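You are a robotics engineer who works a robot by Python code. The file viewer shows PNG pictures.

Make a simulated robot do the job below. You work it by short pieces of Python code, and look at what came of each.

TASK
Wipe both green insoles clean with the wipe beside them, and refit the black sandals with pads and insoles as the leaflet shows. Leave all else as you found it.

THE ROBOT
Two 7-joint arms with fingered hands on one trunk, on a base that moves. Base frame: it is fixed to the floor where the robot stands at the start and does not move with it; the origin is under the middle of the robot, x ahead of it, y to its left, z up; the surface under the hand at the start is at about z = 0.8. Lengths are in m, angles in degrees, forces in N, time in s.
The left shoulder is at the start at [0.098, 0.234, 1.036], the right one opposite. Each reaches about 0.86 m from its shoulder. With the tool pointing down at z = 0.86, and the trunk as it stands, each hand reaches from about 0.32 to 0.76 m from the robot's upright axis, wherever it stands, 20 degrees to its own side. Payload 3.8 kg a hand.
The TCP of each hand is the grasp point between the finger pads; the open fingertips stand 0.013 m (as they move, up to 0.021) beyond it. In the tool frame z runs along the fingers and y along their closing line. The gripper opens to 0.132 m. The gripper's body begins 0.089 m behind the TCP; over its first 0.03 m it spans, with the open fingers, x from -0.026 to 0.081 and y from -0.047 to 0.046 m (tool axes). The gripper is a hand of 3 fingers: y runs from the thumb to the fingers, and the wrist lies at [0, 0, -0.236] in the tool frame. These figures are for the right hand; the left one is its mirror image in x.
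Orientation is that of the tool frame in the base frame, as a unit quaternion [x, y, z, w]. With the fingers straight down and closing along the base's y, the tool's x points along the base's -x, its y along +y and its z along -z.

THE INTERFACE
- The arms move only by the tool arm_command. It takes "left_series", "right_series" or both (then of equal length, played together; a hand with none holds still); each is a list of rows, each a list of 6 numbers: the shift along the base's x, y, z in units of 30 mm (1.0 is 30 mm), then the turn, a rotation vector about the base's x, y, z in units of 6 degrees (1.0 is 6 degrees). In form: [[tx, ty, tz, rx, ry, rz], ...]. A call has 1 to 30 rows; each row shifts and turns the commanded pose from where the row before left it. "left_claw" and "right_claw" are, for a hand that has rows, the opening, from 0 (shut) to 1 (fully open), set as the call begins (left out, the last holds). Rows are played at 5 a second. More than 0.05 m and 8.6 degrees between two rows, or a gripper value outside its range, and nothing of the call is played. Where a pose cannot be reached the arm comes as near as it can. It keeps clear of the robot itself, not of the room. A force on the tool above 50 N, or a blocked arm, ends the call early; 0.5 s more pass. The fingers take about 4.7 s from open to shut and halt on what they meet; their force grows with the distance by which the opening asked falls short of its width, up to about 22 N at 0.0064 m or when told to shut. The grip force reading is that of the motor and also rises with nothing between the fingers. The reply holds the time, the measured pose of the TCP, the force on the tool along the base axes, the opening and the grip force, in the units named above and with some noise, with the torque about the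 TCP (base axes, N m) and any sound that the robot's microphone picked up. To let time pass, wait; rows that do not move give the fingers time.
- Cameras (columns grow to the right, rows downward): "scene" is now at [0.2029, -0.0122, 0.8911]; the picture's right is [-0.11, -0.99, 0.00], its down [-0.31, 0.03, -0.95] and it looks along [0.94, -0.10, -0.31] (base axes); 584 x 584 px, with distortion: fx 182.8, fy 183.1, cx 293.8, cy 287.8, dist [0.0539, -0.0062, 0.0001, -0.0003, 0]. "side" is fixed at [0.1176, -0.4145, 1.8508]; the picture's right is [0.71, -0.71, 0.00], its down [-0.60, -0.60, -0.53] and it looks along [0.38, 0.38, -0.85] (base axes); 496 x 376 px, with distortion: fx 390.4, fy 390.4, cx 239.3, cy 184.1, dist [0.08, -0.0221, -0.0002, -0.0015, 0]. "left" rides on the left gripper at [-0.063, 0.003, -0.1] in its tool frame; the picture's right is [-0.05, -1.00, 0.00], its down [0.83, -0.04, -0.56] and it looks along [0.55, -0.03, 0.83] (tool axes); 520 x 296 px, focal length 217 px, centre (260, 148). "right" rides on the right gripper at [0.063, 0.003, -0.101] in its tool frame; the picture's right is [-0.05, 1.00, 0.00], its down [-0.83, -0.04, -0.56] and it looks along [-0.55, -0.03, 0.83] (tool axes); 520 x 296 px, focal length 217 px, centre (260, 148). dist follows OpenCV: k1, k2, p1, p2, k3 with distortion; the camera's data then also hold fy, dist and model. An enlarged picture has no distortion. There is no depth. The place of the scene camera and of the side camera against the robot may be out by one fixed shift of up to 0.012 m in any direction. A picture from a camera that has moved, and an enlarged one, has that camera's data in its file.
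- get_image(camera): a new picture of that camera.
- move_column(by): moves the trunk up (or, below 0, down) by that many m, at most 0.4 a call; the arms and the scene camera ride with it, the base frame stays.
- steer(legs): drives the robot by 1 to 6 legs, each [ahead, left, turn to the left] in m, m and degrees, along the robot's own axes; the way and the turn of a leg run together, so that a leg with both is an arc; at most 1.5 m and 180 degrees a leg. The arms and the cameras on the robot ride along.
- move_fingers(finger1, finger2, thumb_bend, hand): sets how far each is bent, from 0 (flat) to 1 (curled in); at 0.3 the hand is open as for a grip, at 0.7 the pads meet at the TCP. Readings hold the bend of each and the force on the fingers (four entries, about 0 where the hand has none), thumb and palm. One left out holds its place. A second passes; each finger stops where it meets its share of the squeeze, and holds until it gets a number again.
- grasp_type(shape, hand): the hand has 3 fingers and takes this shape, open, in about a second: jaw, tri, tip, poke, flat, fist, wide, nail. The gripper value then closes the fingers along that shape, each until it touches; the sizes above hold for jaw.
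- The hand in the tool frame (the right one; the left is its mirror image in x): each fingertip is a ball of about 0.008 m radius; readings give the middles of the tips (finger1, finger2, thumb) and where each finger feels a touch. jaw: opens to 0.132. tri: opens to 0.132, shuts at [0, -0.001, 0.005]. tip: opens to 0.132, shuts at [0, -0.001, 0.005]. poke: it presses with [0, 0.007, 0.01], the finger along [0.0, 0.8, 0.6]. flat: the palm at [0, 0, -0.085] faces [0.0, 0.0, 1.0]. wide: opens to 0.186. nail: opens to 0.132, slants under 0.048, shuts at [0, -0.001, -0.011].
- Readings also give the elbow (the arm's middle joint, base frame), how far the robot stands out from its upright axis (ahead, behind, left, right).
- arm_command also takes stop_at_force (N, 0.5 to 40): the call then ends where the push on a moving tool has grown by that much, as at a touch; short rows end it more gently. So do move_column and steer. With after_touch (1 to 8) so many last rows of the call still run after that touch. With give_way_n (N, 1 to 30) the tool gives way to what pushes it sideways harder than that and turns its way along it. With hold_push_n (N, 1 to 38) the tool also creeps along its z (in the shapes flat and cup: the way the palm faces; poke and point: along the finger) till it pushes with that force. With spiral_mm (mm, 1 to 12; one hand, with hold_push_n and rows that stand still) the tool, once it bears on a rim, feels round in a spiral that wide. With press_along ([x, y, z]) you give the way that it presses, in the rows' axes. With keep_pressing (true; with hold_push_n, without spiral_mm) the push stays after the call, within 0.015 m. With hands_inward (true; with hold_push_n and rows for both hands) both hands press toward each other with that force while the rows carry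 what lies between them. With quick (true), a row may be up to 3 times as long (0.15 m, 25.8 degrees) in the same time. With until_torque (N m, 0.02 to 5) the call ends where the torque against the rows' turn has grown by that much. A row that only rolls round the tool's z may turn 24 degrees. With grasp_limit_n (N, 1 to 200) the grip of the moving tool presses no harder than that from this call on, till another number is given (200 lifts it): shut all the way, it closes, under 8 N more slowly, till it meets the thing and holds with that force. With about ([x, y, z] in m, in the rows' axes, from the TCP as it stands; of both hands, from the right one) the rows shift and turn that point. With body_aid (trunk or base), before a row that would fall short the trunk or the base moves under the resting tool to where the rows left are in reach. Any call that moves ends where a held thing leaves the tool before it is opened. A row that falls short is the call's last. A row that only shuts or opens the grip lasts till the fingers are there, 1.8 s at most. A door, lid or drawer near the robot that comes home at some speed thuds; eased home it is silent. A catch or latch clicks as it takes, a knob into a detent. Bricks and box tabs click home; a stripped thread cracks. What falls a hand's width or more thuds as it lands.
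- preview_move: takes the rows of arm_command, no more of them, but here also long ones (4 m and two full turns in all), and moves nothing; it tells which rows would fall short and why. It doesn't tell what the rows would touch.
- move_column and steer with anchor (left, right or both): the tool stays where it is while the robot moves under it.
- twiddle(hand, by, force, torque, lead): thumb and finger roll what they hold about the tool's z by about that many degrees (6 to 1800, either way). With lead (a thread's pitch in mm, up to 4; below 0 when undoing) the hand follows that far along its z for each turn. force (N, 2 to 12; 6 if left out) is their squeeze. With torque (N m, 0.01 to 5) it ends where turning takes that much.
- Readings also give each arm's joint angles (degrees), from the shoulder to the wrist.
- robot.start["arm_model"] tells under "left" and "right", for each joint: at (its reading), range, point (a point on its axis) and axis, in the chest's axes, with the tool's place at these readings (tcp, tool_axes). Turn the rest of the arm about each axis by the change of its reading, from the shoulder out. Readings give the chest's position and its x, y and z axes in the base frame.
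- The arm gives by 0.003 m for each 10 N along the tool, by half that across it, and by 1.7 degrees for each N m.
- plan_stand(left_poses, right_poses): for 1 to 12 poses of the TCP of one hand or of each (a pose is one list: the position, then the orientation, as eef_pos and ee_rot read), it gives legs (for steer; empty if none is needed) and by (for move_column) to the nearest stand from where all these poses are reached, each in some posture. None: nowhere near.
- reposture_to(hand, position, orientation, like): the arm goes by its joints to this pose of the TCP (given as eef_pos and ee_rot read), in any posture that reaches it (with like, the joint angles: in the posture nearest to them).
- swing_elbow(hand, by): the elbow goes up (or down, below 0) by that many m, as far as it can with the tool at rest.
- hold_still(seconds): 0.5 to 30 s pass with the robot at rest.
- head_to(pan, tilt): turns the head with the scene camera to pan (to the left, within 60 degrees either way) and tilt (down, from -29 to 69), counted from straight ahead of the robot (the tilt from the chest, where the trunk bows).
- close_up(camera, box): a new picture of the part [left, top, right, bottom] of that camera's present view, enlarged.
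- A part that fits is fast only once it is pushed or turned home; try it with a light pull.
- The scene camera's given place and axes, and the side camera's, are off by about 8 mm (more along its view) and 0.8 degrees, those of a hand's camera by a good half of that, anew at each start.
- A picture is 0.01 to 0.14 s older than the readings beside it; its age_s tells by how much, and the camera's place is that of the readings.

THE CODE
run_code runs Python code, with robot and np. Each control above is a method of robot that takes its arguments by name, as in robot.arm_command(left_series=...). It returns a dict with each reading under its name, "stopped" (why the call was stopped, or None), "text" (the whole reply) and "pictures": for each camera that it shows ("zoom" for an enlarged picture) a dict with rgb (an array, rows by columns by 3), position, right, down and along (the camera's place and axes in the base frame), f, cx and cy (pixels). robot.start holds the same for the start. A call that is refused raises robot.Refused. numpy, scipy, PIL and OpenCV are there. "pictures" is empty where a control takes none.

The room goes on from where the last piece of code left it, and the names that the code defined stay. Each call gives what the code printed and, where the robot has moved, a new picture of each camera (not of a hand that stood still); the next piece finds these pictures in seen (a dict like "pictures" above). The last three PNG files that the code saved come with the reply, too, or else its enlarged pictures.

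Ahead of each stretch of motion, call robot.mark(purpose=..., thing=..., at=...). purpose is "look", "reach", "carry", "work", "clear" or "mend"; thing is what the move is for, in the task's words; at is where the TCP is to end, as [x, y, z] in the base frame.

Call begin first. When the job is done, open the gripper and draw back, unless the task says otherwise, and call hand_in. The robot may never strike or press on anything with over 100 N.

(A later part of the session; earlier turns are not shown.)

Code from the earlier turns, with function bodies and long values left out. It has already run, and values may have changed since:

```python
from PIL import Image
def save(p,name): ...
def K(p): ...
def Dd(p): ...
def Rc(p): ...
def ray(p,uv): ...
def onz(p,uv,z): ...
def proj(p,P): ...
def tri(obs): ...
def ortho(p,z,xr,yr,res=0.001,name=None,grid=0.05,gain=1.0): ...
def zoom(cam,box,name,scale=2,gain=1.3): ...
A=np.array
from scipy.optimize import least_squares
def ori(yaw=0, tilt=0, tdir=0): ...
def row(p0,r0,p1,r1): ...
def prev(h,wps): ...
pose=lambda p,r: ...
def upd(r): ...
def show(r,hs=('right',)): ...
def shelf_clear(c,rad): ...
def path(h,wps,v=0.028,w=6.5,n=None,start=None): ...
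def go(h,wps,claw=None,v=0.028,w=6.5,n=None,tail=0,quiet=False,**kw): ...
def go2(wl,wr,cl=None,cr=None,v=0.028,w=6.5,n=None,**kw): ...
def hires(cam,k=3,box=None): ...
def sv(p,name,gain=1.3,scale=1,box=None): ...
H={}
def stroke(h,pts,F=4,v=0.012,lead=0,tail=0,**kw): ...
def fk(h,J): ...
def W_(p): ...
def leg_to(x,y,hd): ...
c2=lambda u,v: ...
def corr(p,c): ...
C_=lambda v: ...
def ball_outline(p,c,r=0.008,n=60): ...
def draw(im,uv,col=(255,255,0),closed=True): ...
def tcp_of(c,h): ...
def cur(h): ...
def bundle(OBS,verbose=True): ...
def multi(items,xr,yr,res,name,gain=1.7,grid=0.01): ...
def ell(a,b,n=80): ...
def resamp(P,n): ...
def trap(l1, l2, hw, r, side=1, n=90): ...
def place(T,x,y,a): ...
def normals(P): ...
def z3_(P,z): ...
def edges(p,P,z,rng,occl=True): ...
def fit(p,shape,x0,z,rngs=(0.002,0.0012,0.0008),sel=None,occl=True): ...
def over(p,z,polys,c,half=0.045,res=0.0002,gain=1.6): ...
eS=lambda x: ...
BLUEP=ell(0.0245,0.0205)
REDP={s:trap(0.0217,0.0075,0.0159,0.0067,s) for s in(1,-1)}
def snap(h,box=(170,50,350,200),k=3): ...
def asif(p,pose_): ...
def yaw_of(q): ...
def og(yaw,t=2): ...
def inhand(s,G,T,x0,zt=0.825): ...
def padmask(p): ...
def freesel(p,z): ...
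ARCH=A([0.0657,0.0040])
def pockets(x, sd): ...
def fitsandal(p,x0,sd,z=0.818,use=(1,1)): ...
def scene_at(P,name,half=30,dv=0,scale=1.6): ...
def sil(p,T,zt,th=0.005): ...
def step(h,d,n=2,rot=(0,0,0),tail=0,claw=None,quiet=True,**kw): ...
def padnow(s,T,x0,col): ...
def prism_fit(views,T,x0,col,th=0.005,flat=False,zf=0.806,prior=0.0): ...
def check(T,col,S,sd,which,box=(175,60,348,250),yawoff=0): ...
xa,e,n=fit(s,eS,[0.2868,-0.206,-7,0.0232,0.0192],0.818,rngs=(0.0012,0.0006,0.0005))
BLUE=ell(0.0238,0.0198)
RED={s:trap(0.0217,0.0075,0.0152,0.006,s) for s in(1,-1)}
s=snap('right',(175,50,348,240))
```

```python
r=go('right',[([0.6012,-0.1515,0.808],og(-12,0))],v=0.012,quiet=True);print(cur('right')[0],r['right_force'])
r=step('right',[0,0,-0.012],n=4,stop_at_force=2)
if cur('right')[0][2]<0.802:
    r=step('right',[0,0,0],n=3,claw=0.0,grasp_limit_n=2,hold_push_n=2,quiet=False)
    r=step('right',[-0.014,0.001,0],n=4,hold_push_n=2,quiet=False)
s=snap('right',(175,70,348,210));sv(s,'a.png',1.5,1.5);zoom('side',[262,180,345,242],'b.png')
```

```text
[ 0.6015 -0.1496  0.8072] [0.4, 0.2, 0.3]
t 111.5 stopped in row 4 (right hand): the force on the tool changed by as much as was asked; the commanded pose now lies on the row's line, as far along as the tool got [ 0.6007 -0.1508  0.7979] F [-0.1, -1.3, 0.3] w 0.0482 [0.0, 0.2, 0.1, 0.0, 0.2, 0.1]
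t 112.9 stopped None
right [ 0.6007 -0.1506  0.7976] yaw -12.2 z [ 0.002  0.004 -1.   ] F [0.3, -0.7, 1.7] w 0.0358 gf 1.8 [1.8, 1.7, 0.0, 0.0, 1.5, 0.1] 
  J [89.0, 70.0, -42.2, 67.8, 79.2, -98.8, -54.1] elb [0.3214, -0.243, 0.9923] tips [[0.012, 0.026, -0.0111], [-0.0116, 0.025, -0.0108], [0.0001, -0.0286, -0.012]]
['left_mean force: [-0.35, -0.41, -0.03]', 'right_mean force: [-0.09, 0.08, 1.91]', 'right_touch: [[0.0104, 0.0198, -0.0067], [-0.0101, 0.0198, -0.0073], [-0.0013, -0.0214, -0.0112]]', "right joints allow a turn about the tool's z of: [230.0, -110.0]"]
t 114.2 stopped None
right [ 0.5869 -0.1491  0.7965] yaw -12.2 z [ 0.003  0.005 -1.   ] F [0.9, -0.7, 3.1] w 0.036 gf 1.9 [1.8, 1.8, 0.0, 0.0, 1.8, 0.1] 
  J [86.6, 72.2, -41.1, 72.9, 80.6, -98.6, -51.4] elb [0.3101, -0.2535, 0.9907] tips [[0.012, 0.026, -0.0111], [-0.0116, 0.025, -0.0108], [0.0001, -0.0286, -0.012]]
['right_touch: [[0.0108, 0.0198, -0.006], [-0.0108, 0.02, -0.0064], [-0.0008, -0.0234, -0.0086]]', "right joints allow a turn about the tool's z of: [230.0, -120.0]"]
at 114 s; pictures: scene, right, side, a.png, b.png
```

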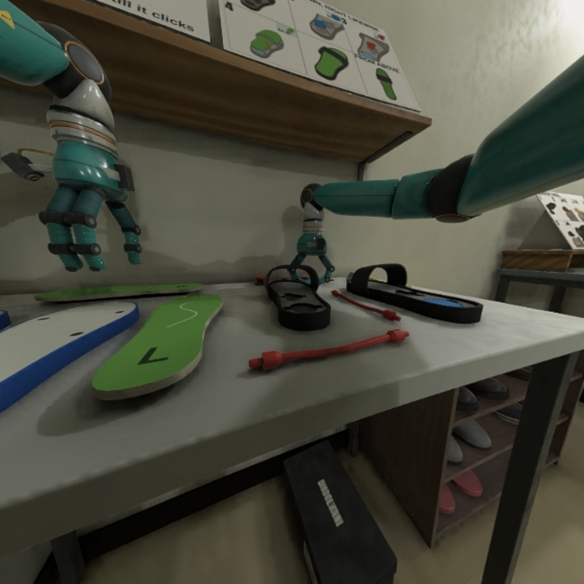

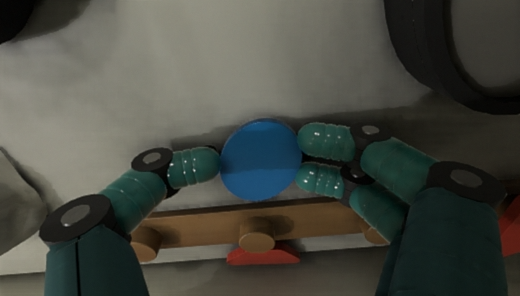

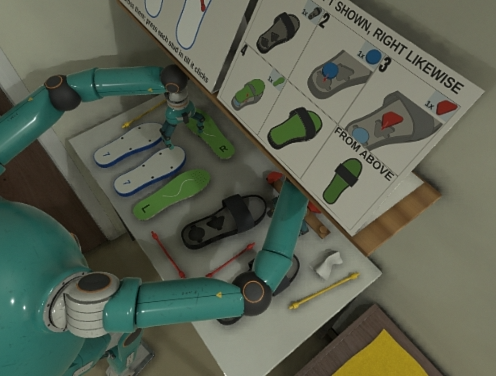

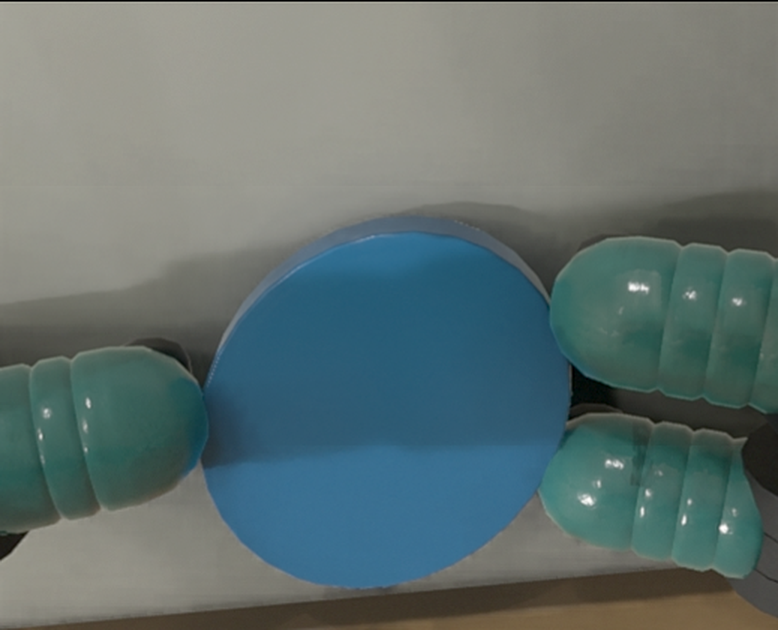

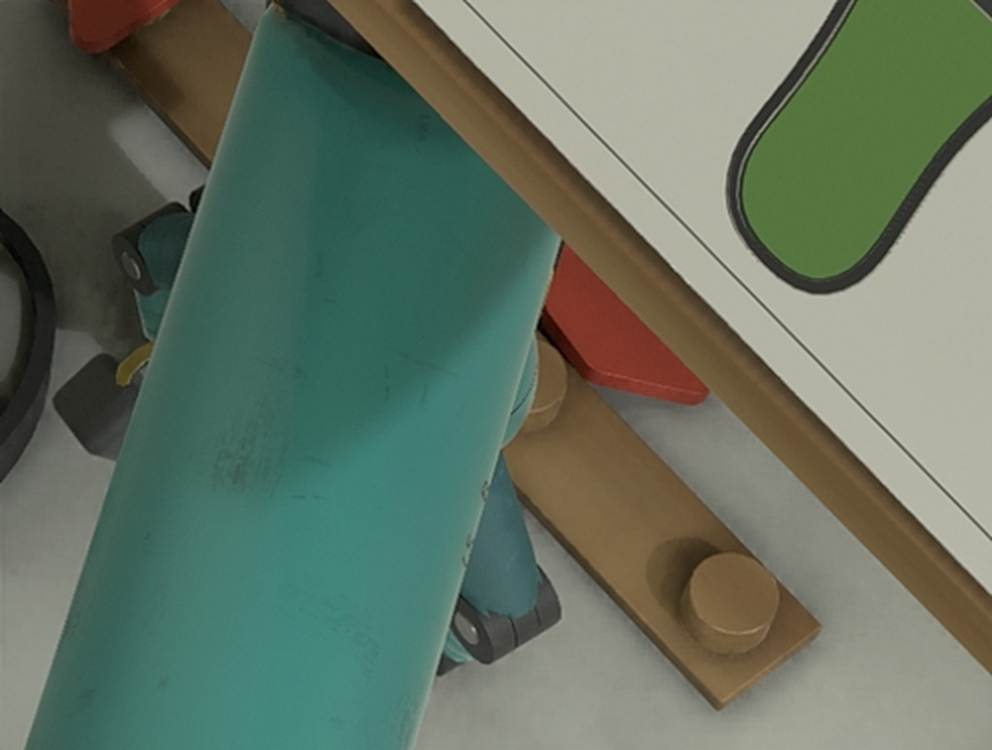

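```python
r=step('right',[-0.006,0,0.002],n=2)
r=upd(robot.arm_command(right_series=[[0]*6]*3+[[0.015,0,0.01,0,0,-27/6/4]]*4,right_claw=0.355));show(r)
s=snap('right',(175,70,348,210));f=sil(s,BLUE,0.8055);p,q=s['tcp']
x,_=prism_fit([s],BLUE,[p[0],p[1],0.8055,-40,0,0],'b',flat=True,zf=0.8055)
x,e,n=fit(s,f,[x[0],x[1],x[3],0],0.8055);print(x,e,n);Image.fromarray(over(s,0.8055,[f(x)],x)).save('a.png')
```

```text
t 115.1 None [ 0.5815 -0.1485  0.7992] F [0.6, -0.2, 0.3] w 0.036 [1.0, 0.9, 0.0, 0.0, 1.8, 0.0]
t 117.6 stopped None
right [ 0.5833 -0.1504  0.8005] yaw -39.3 z [ 0.004  0.004 -1.   ] F [0.9, -0.4, 0.1] w 0.0477 gf 0.1 [0.0, 0.1, 0.0, 0.0, 0.1, 0.1] 
  J [85.3, 72.4, -38.9, 74.2, 79.9, -99.8, -23.9] elb [0.3052, -0.26, 0.9913] tips [[0.0121, 0.0309, -0.0105], [-0.0114, 0.0306, -0.0113], [0.0004, -0.0335, -0.0123]]
["right joints allow a turn about the tool's z of: [200.0, -140.0]"]
prism [  0.5851  -0.1508   0.8055 -41.3994   0.       0.    ] 0.42
[  0.585   -0.1507 -41.8653   0.0042] 0.04656525183863724 80
at 118 s; pictures: scene, right, side, a.png
```

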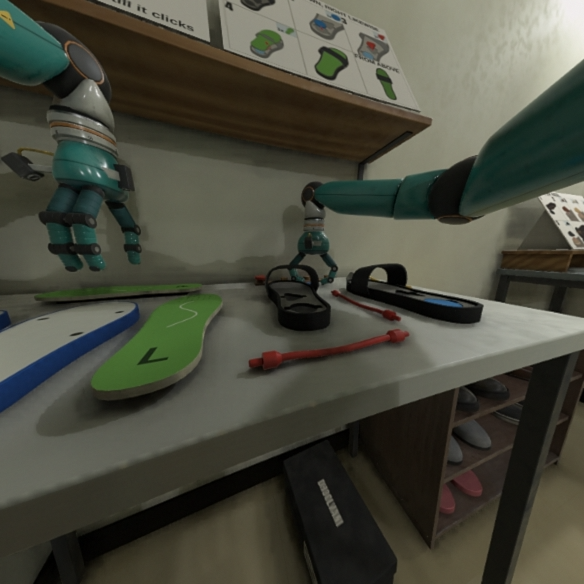

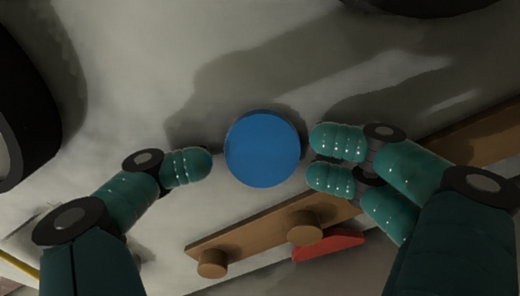

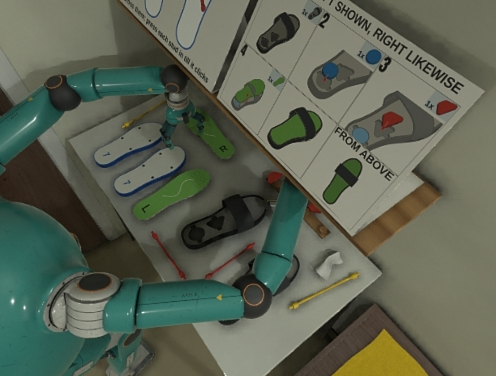

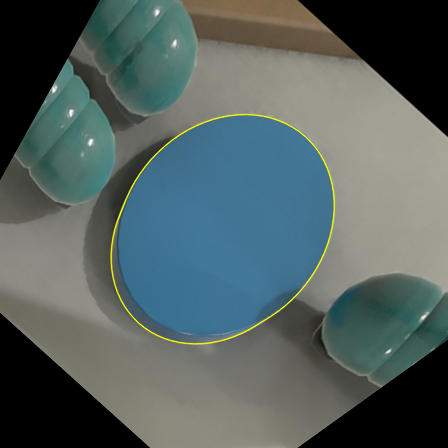

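```python
r=step('right',[0.0015,0,-0.002],n=2,rot=(0,0,-2),tail=2,hold_push_n=3)
r=step('right',[0,0,0],n=3,claw=0.0,grasp_limit_n=5,hold_push_n=3,quiet=False)
r=step('right',[0,0,0.012],n=2,quiet=False)
def held(s,T,yawoff=0,dz=0.0065,x0=None):
    p,q=s['tcp'];zt=p[2]+dz;f=sil(s,T,zt)
    x,e,n=fit(s,f,[p[0],p[1],yaw_of(q)+yawoff,0] if x0 is None else x0,zt,rngs=(0.003,0.002,0.0012,0.0008))
    c=s['position'];P=c+(A([x[0],x[1],zt])-c)/(1+x[3])
    print('held raw',x,round(e,3),n,'-> rel tcp mm',((P-p)*1000).round(1));return np.r_[P,x[2]],over(s,zt,[f(x)],x)
s=snap('right',(175,90,348,200));xh,im=held(s,BLUE);Image.fromarray(im).save('a.png')
```

```text
t 118.7 None [ 0.585  -0.1497  0.7961] F [-0.9, -0.5, 3.2] w 0.0481 [1.2, 0.5, 0.1, 0.0, 1.3, 0.0]
t 120.3 stopped None
right [ 0.5838 -0.1501  0.7959] yaw -41.3 z [ 0.003  0.003 -1.   ] F [-0.7, -0.4, 3.5] w 0.0343 gf 5.3 [2.3, 2.3, 0.0, 0.0, 4.1, 0.1] 
  J [85.1, 72.0, -38.9, 73.8, 79.5, -99.4, -22.3] elb [0.3072, -0.2544, 0.9879] tips [[0.0117, 0.0247, -0.0111], [-0.0125, 0.0237, -0.0118], [-0.0007, -0.0253, -0.013]]
['left_mean force: [-0.06, -0.28, -0.21]', 'right_mean force: [0.05, -0.44, 3.23]', 'right_touch: [[0.0111, 0.0191, -0.0076], [-0.01, 0.0186, -0.0077], [0.0004, -0.0202, -0.0088]]', "right joints allow a turn about the tool's z of: [200.0, -150.0]"]
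t 121.2 stopped None
right [ 0.5837 -0.1504  0.8061] yaw -41.1 z [ 0.002  0.003 -1.   ] F [0.3, -0.6, 0.4] w 0.0326 gf 4.9 [1.8, 1.8, 0.0, 0.1, 3.4, 0.0] 
  J [86.2, 72.3, -38.6, 73.8, 79.7, -100.8, -22.2] elb [0.3063, -0.2577, 0.9955] tips [[0.0118, 0.0241, -0.011], [-0.0125, 0.0237, -0.0118], [0.0004, -0.0265, -0.012]]
['right_touch: [[0.0066, 0.0189, -0.0048], [-0.0074, 0.0191, -0.0038], [0.0007, -0.0204, -0.0056]]', "right joints allow a turn about the tool's z of: [200.0, -150.0]"]
held raw [  0.5834  -0.1501 -42.5813  -0.0069] 0.044 67 -> rel tcp mm [ 0.1 -0.1  5.9]
at 121 s; pictures: scene, right, side, a.png
```

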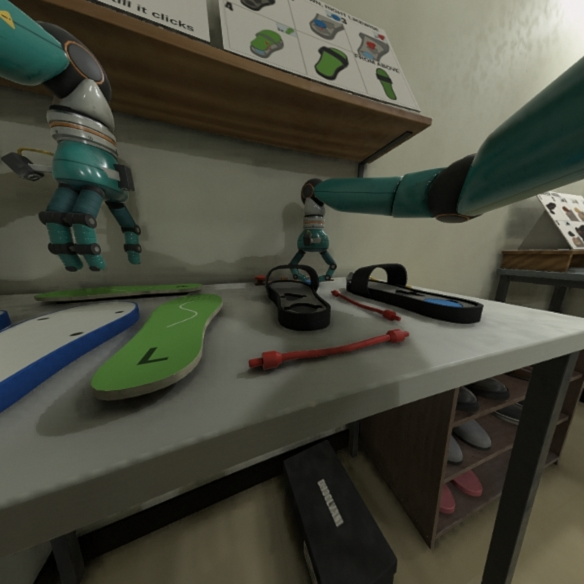

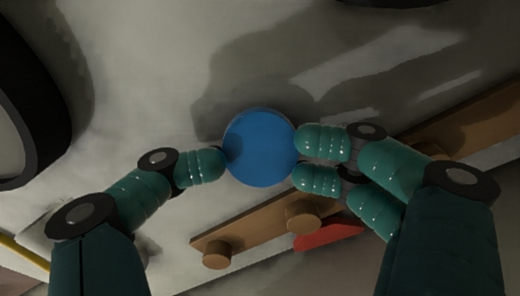

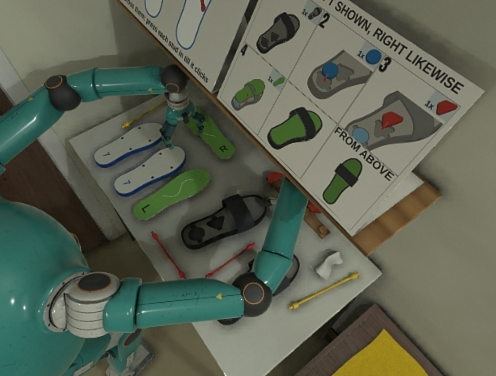

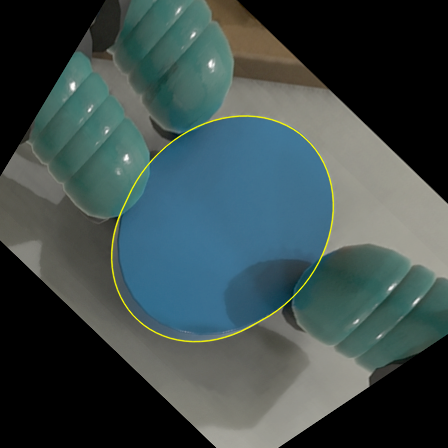

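```python
def fitsandal(p,x0,sd,z0=0.818,use=(1,1)):
    x=np.r_[A(x0,float)[:3],0];sel=freesel(p,z0);c=A(p['position'])
    notch=[np.abs(BLUEP[:,0])>0.009,np.abs(REDP[sd][:,0])>0.009]
    shp=lambda y:[c[:2]+(P-c[:2])*(c[2]-z0)/(c[2]-z0-y[3]) for P in pockets(y,sd)]
    for rng in(0.0025,0.0015,0.001,0.0007):
        Ps=shp(x);EE=[edges(p,P,z0,rng) for P in Ps];N=np.vstack([normals(P) for P in Ps]);E=np.vstack([e[0] for e in EE])
        ok=np.concatenate([e[1]&sel(P,None)&nn&bool(u) for e,P,nn,u in zip(EE,Ps,notch,use)])
        s_=least_squares(lambda y:np.r_[((np.vstack(shp(y))-E)*N).sum(1)[ok]*1000,(y[2]-x0[2])*0.3,y[3]*100],x,x_scale=[.001,.001,1,.001],loss='cauchy',f_scale=0.2);x=s_.x
    print('sandal',x,np.median(np.abs(s_.fun)).round(3),ok[:80].sum(),ok[80:].sum());return x
def check(T,S,sd,which,box=(175,60,348,250),yawoff=0):
    s=snap('right',box);p,q=s['tcp'];print('tcp',p,round(yaw_of(q),1))
    x,im=held(s,T,yawoff)
    S=fitsandal(s,S,sd);c=S[:2] if which==0 else place(A([ARCH*[1,-sd]]),*S[:3])[0]
    print('pocket - pad (mm)',((c-x[:2])*1000).round(1),'yaw',round(S[2]-x[3],1),'gap',round((x[2]-0.005-0.818-S[3])*1000,1))
    o=over(s,0.818+S[3],list(pockets(S,sd))+[place(T,x[0],x[1],x[3])],c+[0.01,0],(0.06,0.045))
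    Image.fromarray(np.vstack([o,im])).save('a.png');return s,x,S,c
robot.mark(purpose='carry',thing='blue heel pad',at=[0.3615,0.007,0.819])
r=go('right',[([0.578,-0.149,0.852],og(-38,1)),([0.52,-0.125,0.888],og(-30,7)),([0.42,-0.06,0.89],og(-21,3)),([0.367,0.001,0.858],og(-17,0)),([0.3613,0.0072,0.8235],og(-17,0))],v=0.024)
s,xp,SM,c=check(BLUE,[0.3618,0.0068,-17.8],-1,0);scene_at(cur('right')[0],'b.png',48)
```

```text
t 125.2 stopped None
right [0.3615 0.0081 0.8242] yaw -17.0 z [-0.004  0.002 -1.   ] F [0.1, 0.7, -0.3] w 0.0324 gf 5.1 [1.7, 1.7, 0.1, 0.0, 3.4, 0.1] 
  J [85.2, 78.6, -42.7, 131.7, 93.8, -98.2, 8.2] elb [0.2839, -0.2787, 1.0149] tips [[0.0118, 0.0241, -0.011], [-0.0125, 0.0237, -0.0118], [0.0004, -0.0265, -0.012]]
['right_touch: [[0.0072, 0.019, -0.0041], [-0.007, 0.0187, -0.0028], [0.0011, -0.0203, -0.0047]]', "right joints allow a turn about the tool's z of: [160.0, -180.0]"]
tcp [0.3615 0.0081 0.8242] -17.0
held raw [  0.3611   0.0082 -18.0305  -0.0071] 0.04 63 -> rel tcp mm [-0.   0.   5.9]
sandal [  0.3618   0.0065 -17.75     0.0003] 0.064 17 68
pocket - pad (mm) [ 0.3 -1.5] yaw 0.3 gap 6.7
at 125 s; pictures: scene, right, side, a.png, b.png
```

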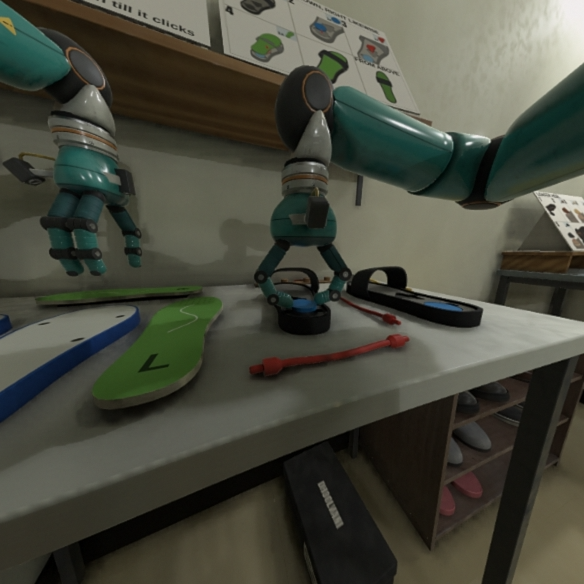

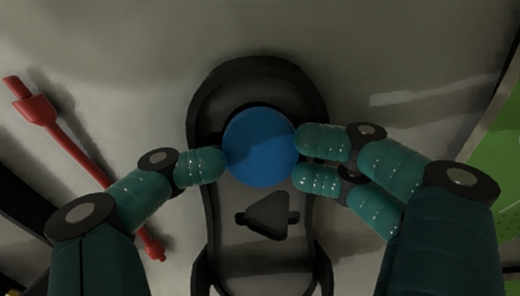

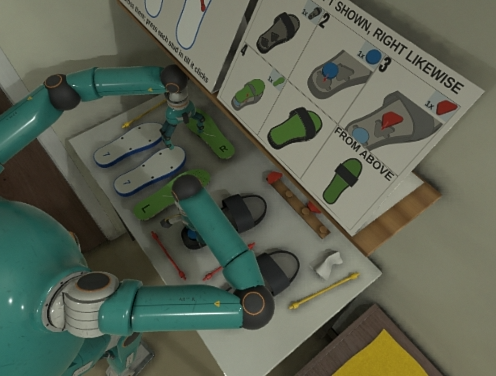

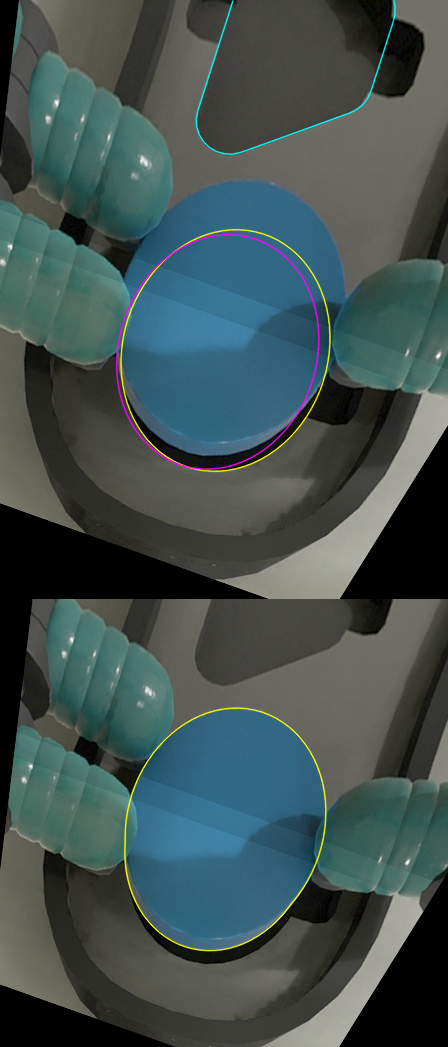

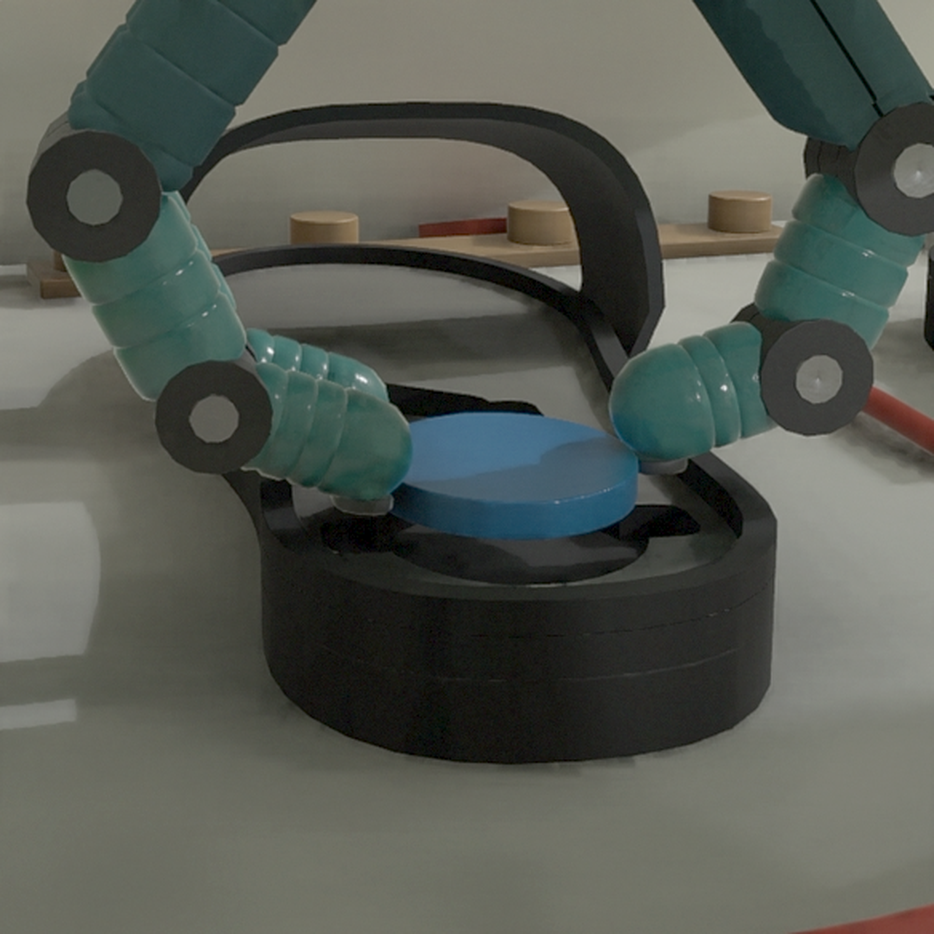

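```python
r=step('right',[0.0001,-0.0011,-0.0055],n=3,stop_at_force=2.5)
s,xp,SM,c=check(BLUE,SM,-1,0);scene_at(cur('right')[0],'b.png',48)
```

```text
t 126.2 None [0.3604 0.0066 0.8187] F [0.2, -0.7, 0.3] w 0.0324 [1.7, 1.7, 0.0, 0.1, 3.4, 0.0]
tcp [0.3604 0.0066 0.8187] -17.0
held raw [  0.36     0.0067 -18.6086  -0.0049] 0.061 64 -> rel tcp mm [-0.1  0.   6.1]
sandal [  0.3612   0.0071 -17.6129   0.0006] 0.055 2 68
pocket - pad (mm) [1.  0.5] yaw 1.0 gap 1.2
at 126 s; pictures: scene, right, side, a.png, b.png
```

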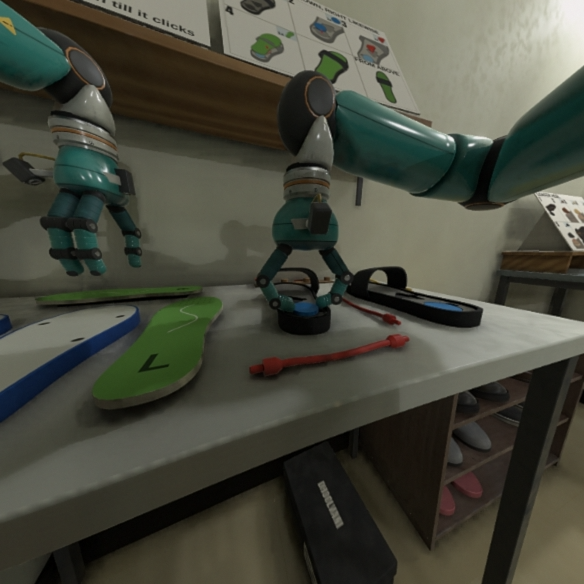

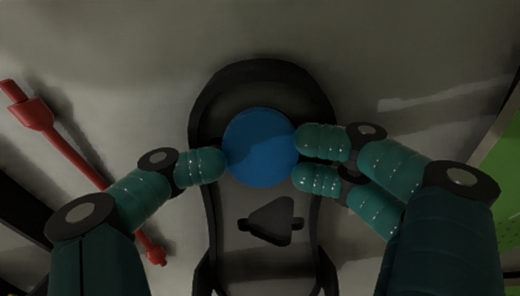

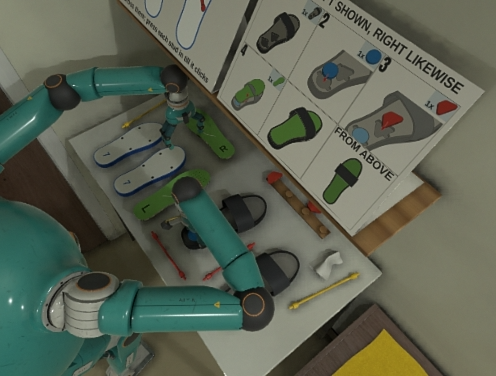

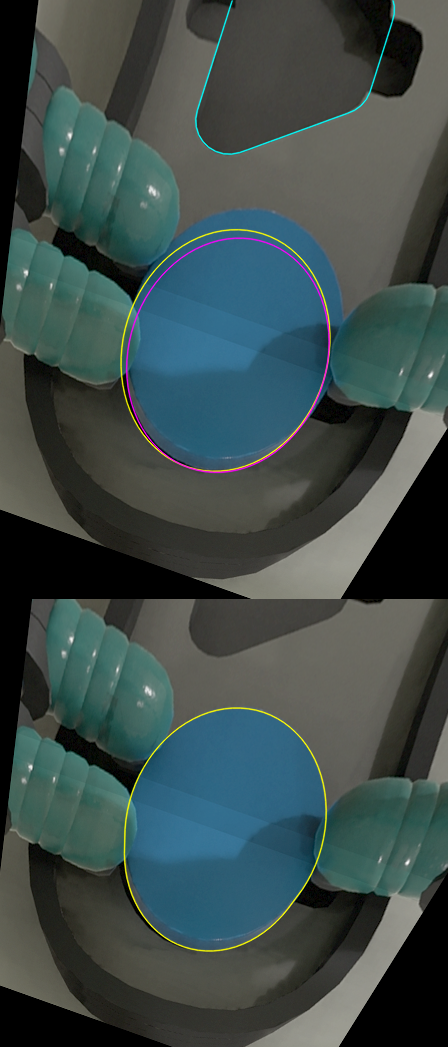

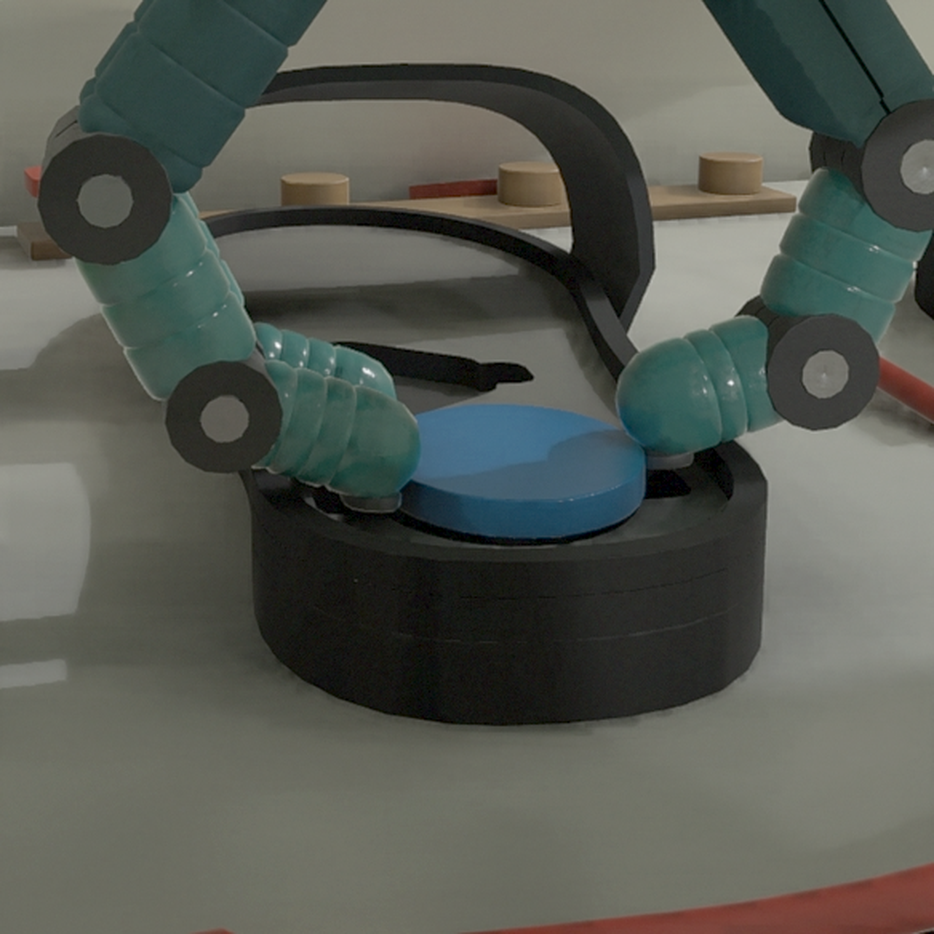

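```python
r=step('right',[0.0007,0.0004,-0.0008],n=1)
s,xp,SM,c=check(BLUE,SM,-1,0);scene_at(cur('right')[0],'b.png',30)
```

```text
t 126.7 None [0.3642 0.0063 0.8198] F [-0.3, -0.1, -0.9] w 0.0324 [1.7, 1.7, 0.1, 0.0, 3.4, 0.1]
tcp [0.3642 0.0063 0.8198] -17.1
held raw [  0.3638   0.0065 -18.3421  -0.0033] 0.039 62 -> rel tcp mm [-0.2  0.1  6.2]
sandal [  0.3634   0.0062 -17.7774   0.0011] 0.045 13 68
pocket - pad (mm) [-0.6 -0.2] yaw 0.6 gap 2.0
at 127 s; pictures: scene, side, a.png, b.png
```

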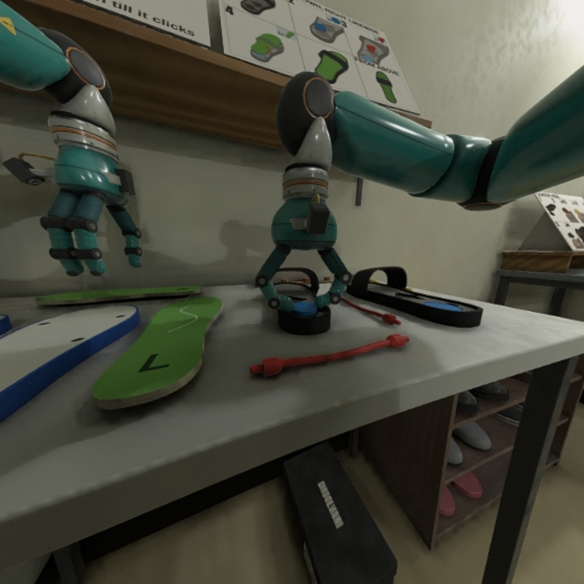

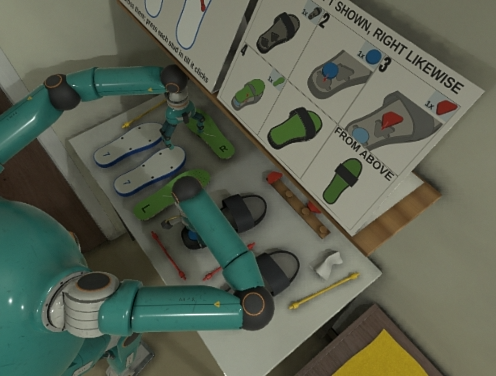

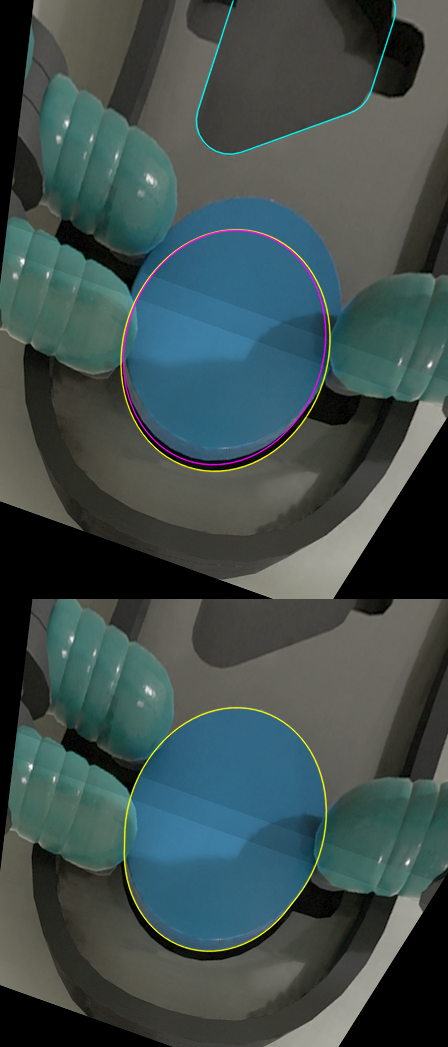

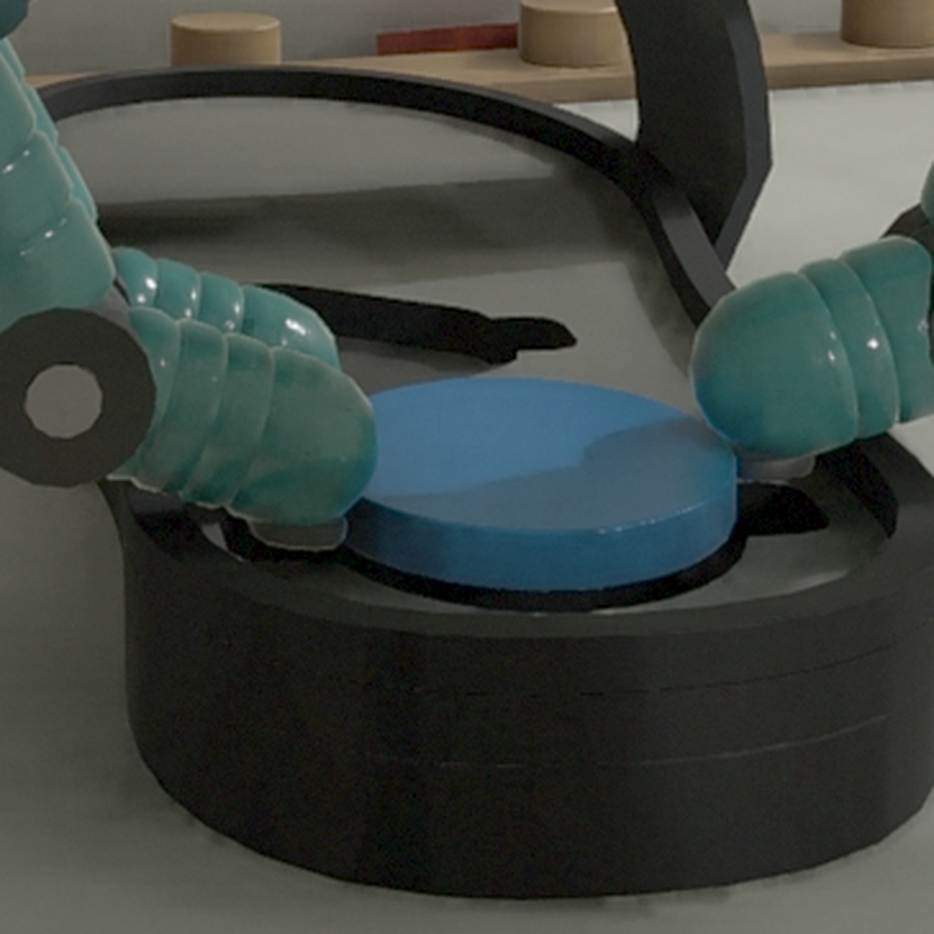

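```python
robot.mark(purpose='clear',thing='blue heel pad',at=[0.362,0.007,0.833])
r=step('right',[0,0,0],n=3,claw=0.295)
r=step('right',[0,0,0.011],n=2)
s=snap('right',(175,50,348,220));sv(s,'a.png',1.6,1.5);scene_at([0.362,0.007,0.82],'b.png',40)
```

```text
t 128.1 None [0.3641 0.0062 0.8198] F [0.4, -0.2, 0.5] w 0.0384 [0.0, 0.0, 0.0, 0.0, 0.1, 0.0]
t 128.8 None [0.3625 0.0072 0.8306] F [-0.8, -0.5, 0.2] w 0.0384 [0.0, 0.1, 0.0, 0.1, 0.1, 0.1]
at 129 s; pictures: scene, right, side, a.png, b.png
```

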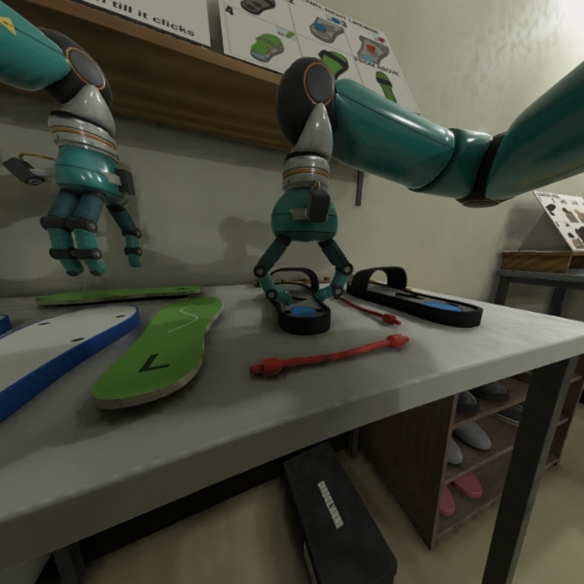

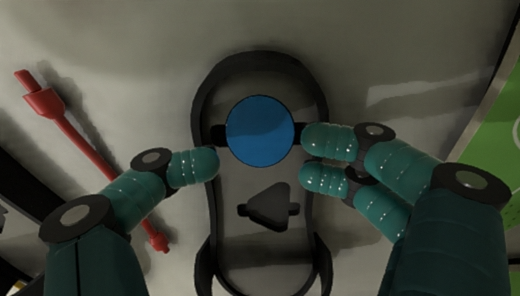

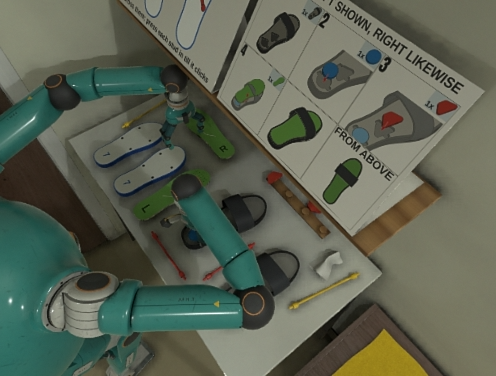

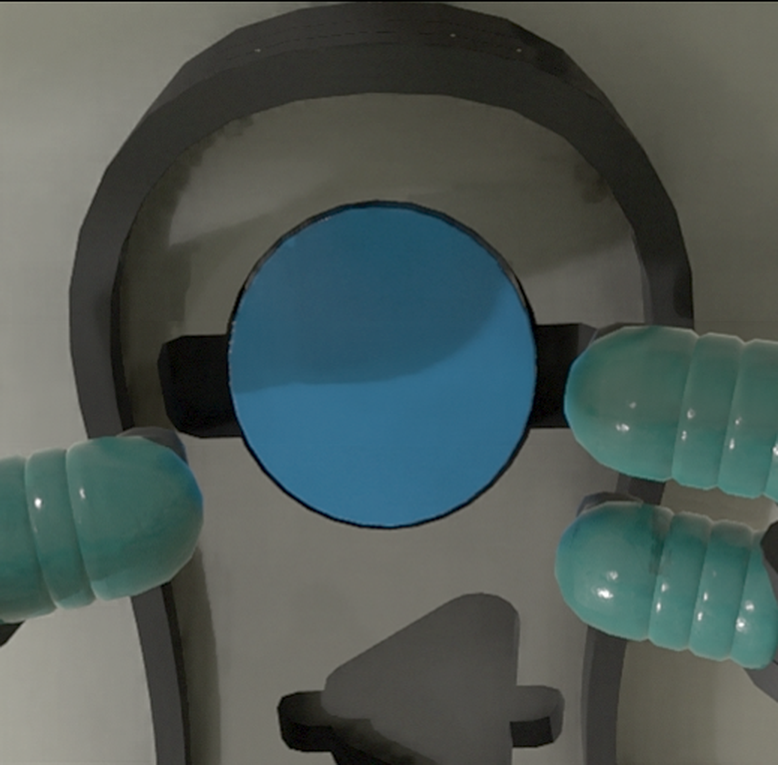

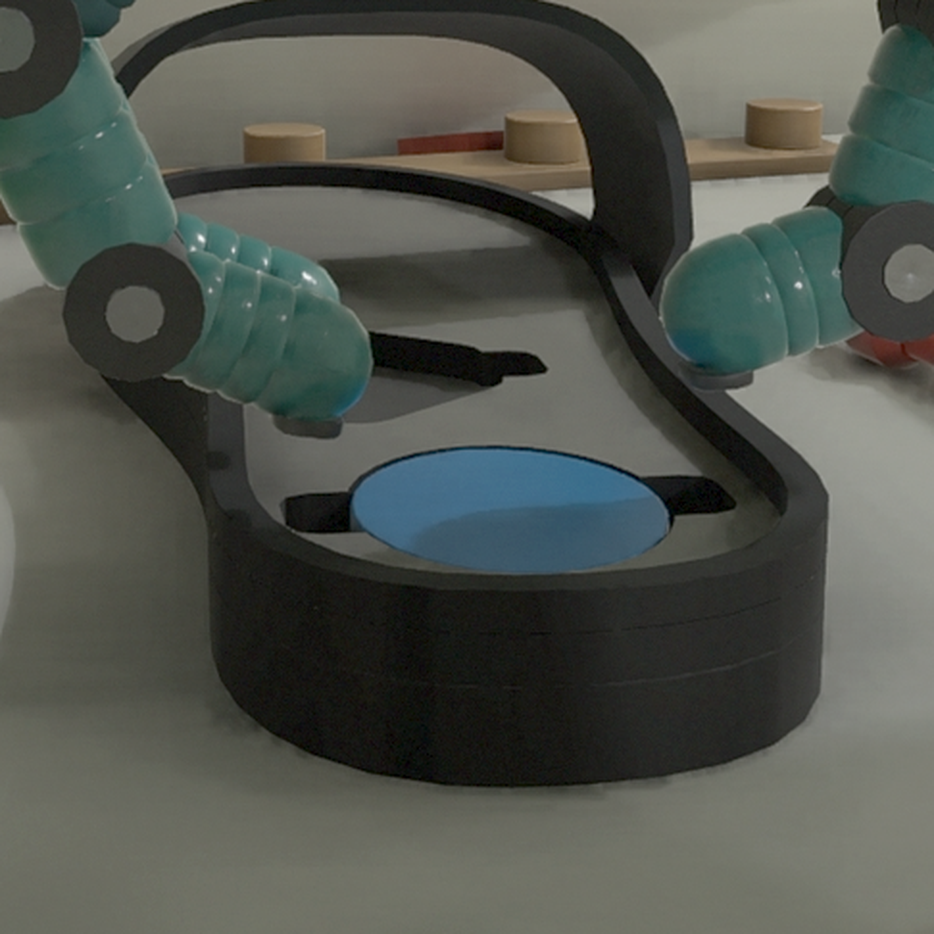

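```python
robot.mark(purpose='reach',thing='red arch pad',at=[0.66,-0.016,0.817])
r=go('right',[([0.378,0.005,0.866],og(-16,1)),([0.44,0.0,0.891],og(-13,4)),([0.56,-0.01,0.89],og(-9,7)),([0.645,-0.016,0.858],og(-7.5,3)),([0.660,-0.0162,0.832],og(-7.5,1))],claw=0.31)
s=snap('right',(175,70,348,190));f=sil(s,RED[1],0.8242);x,e,n=fit(s,f,[0.6605,-0.0162,-7.5,0],0.8242,rngs=(0.003,0.002,0.0012,0.0008));print(s['tcp'][0],x,e,n)
Image.fromarray(over(s,0.8242,[f(x)],x)).save('a.png')
r=go('right',[([x[0],x[1],0.8172],og(x[2],1))],v=0.008,quiet=True);print(r['stopped'],r['right_force'])
s=snap('right',(175,90,348,200));xh,im=held(s,RED[1]);print(s['tcp'][0]);scene_at(cur('right')[0],'b.png',22)
```

```text
t 132.2 stopped None
right [ 0.6618 -0.0148  0.8311] yaw -7.6 z [ 0.014 -0.001 -1.   ] F [0.6, 0.7, 0.6] w 0.0397 gf 0.0 [0.0, 0.0, 0.0, 0.1, 0.0, 0.1] 
  J [107.6, 49.0, -54.1, 44.6, 75.6, -98.1, -57.2] elb [0.3771, -0.1168, 1.0293] tips [[0.0125, 0.028, -0.0111], [-0.011, 0.0276, -0.0112], [0.0009, -0.0291, -0.012]]
["right joints allow a turn about the tool's z of: [230.0, -110.0]"]
[ 0.6618 -0.0148  0.8311] [ 0.6617 -0.0158 -7.4074 -0.0002] 0.0760718295077511 90
None [-0.2, 0.0, -0.3]
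held raw [ 0.6611 -0.017  -7.3955  0.0048] 0.083 90 -> rel tcp mm [1.  1.2 6.9]
[ 0.6597 -0.0182  0.8163]
at 133 s; pictures: scene, right, side, a.png, b.png
```

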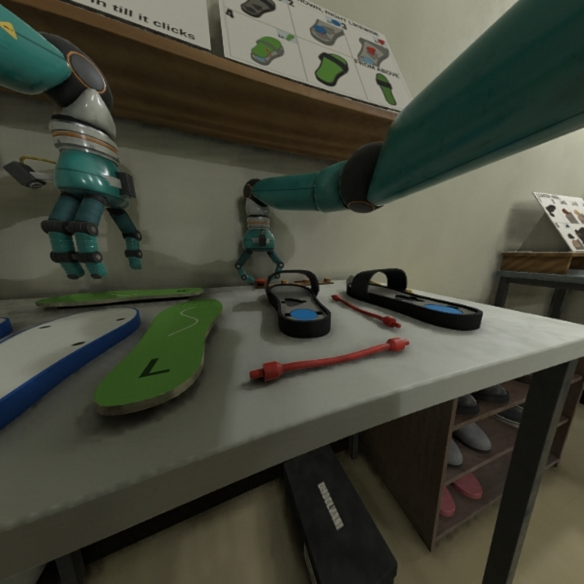

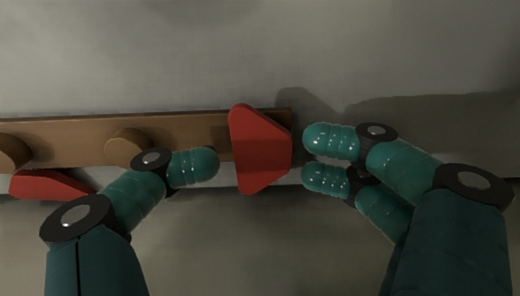

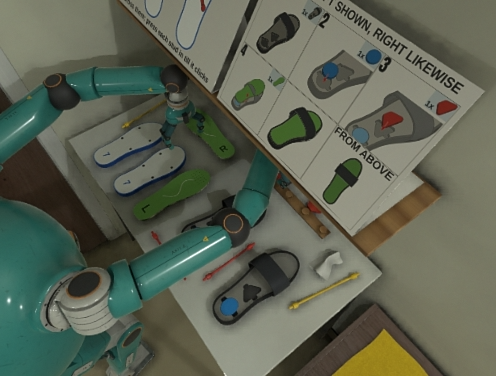

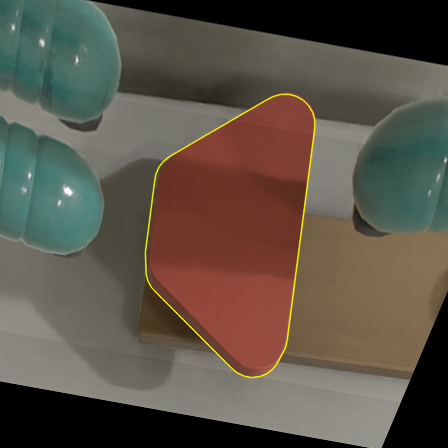

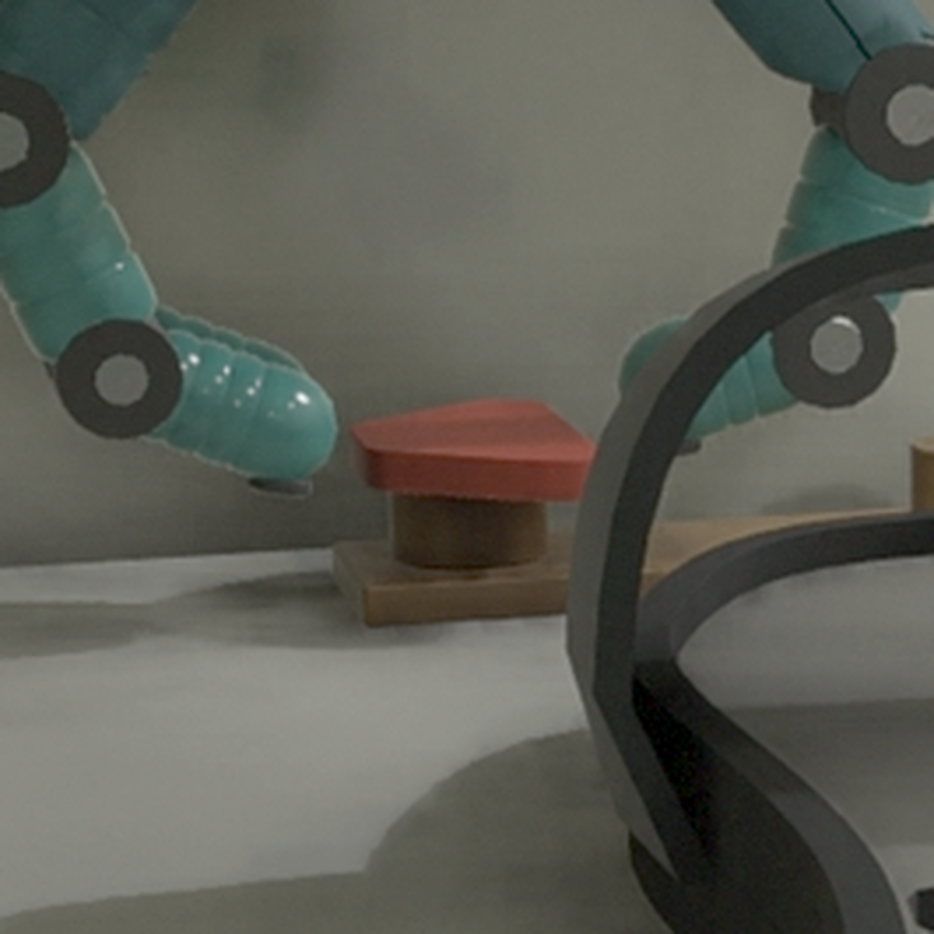

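```python
r=step('right',[0,0,0],n=3,claw=0.0,grasp_limit_n=5,quiet=False)
robot.mark(purpose='carry',thing='red arch pad',at=[0.352,-0.217,0.82])
r=step('right',[0,0,0.007],n=3,quiet=False)
s=snap('right',(175,90,348,210));xh,im=held(s,RED[1]);Image.fromarray(im).save('a.png');scene_at(cur('right')[0],'b.png',22)
```

```text
t 134.8 stopped None
right [ 0.6605 -0.0174  0.8177] yaw -7.4 z [ 0.016 -0.003 -1.   ] F [0.7, 0.2, 1.3] w 0.0223 gf 5.5 [2.4, 2.4, 0.0, 0.0, 5.0, 0.0] 
  J [106.0, 49.4, -53.9, 45.9, 75.4, -97.0, -56.7] elb [0.3777, -0.1239, 1.0185] tips [[0.0119, 0.0174, -0.0112], [-0.0125, 0.0186, -0.0111], [0.0003, -0.0218, -0.012]]
['left_mean force: [0.03, -0.15, -0.01]', 'right_mean force: [0.01, 0.28, 0.41]', 'right_touch: [[0.007, 0.0131, -0.0043], [-0.0083, 0.0129, -0.0041], [-0.0008, -0.0165, -0.0038]]', "right joints allow a turn about the tool's z of: [230.0, -110.0]"]
t 135.7 stopped None
right [ 0.6606 -0.0187  0.8238] yaw -7.7 z [ 0.013 -0.003 -1.   ] F [-0.7, 0.3, 0.5] w 0.0218 gf 5.2 [2.2, 2.2, 0.1, 0.1, 4.3, 0.0] 
  J [106.6, 49.4, -53.8, 45.4, 75.3, -97.6, -57.0] elb [0.3785, -0.1232, 1.0254] tips [[0.0119, 0.0174, -0.0112], [-0.0125, 0.0186, -0.0111], [0.0003, -0.0218, -0.012]]
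['right_touch: [[0.0071, 0.0137, -0.0046], [-0.0083, 0.0129, -0.0037], [-0.0014, -0.0167, -0.0036]]', "right joints allow a turn about the tool's z of: [230.0, -110.0]"]
held raw [ 0.6607 -0.0202 -7.4737 -0.0081] 0.089 77 -> rel tcp mm [ 0.7 -1.6  5.8]
at 136 s; pictures: scene, right, side, a.png, b.png
```

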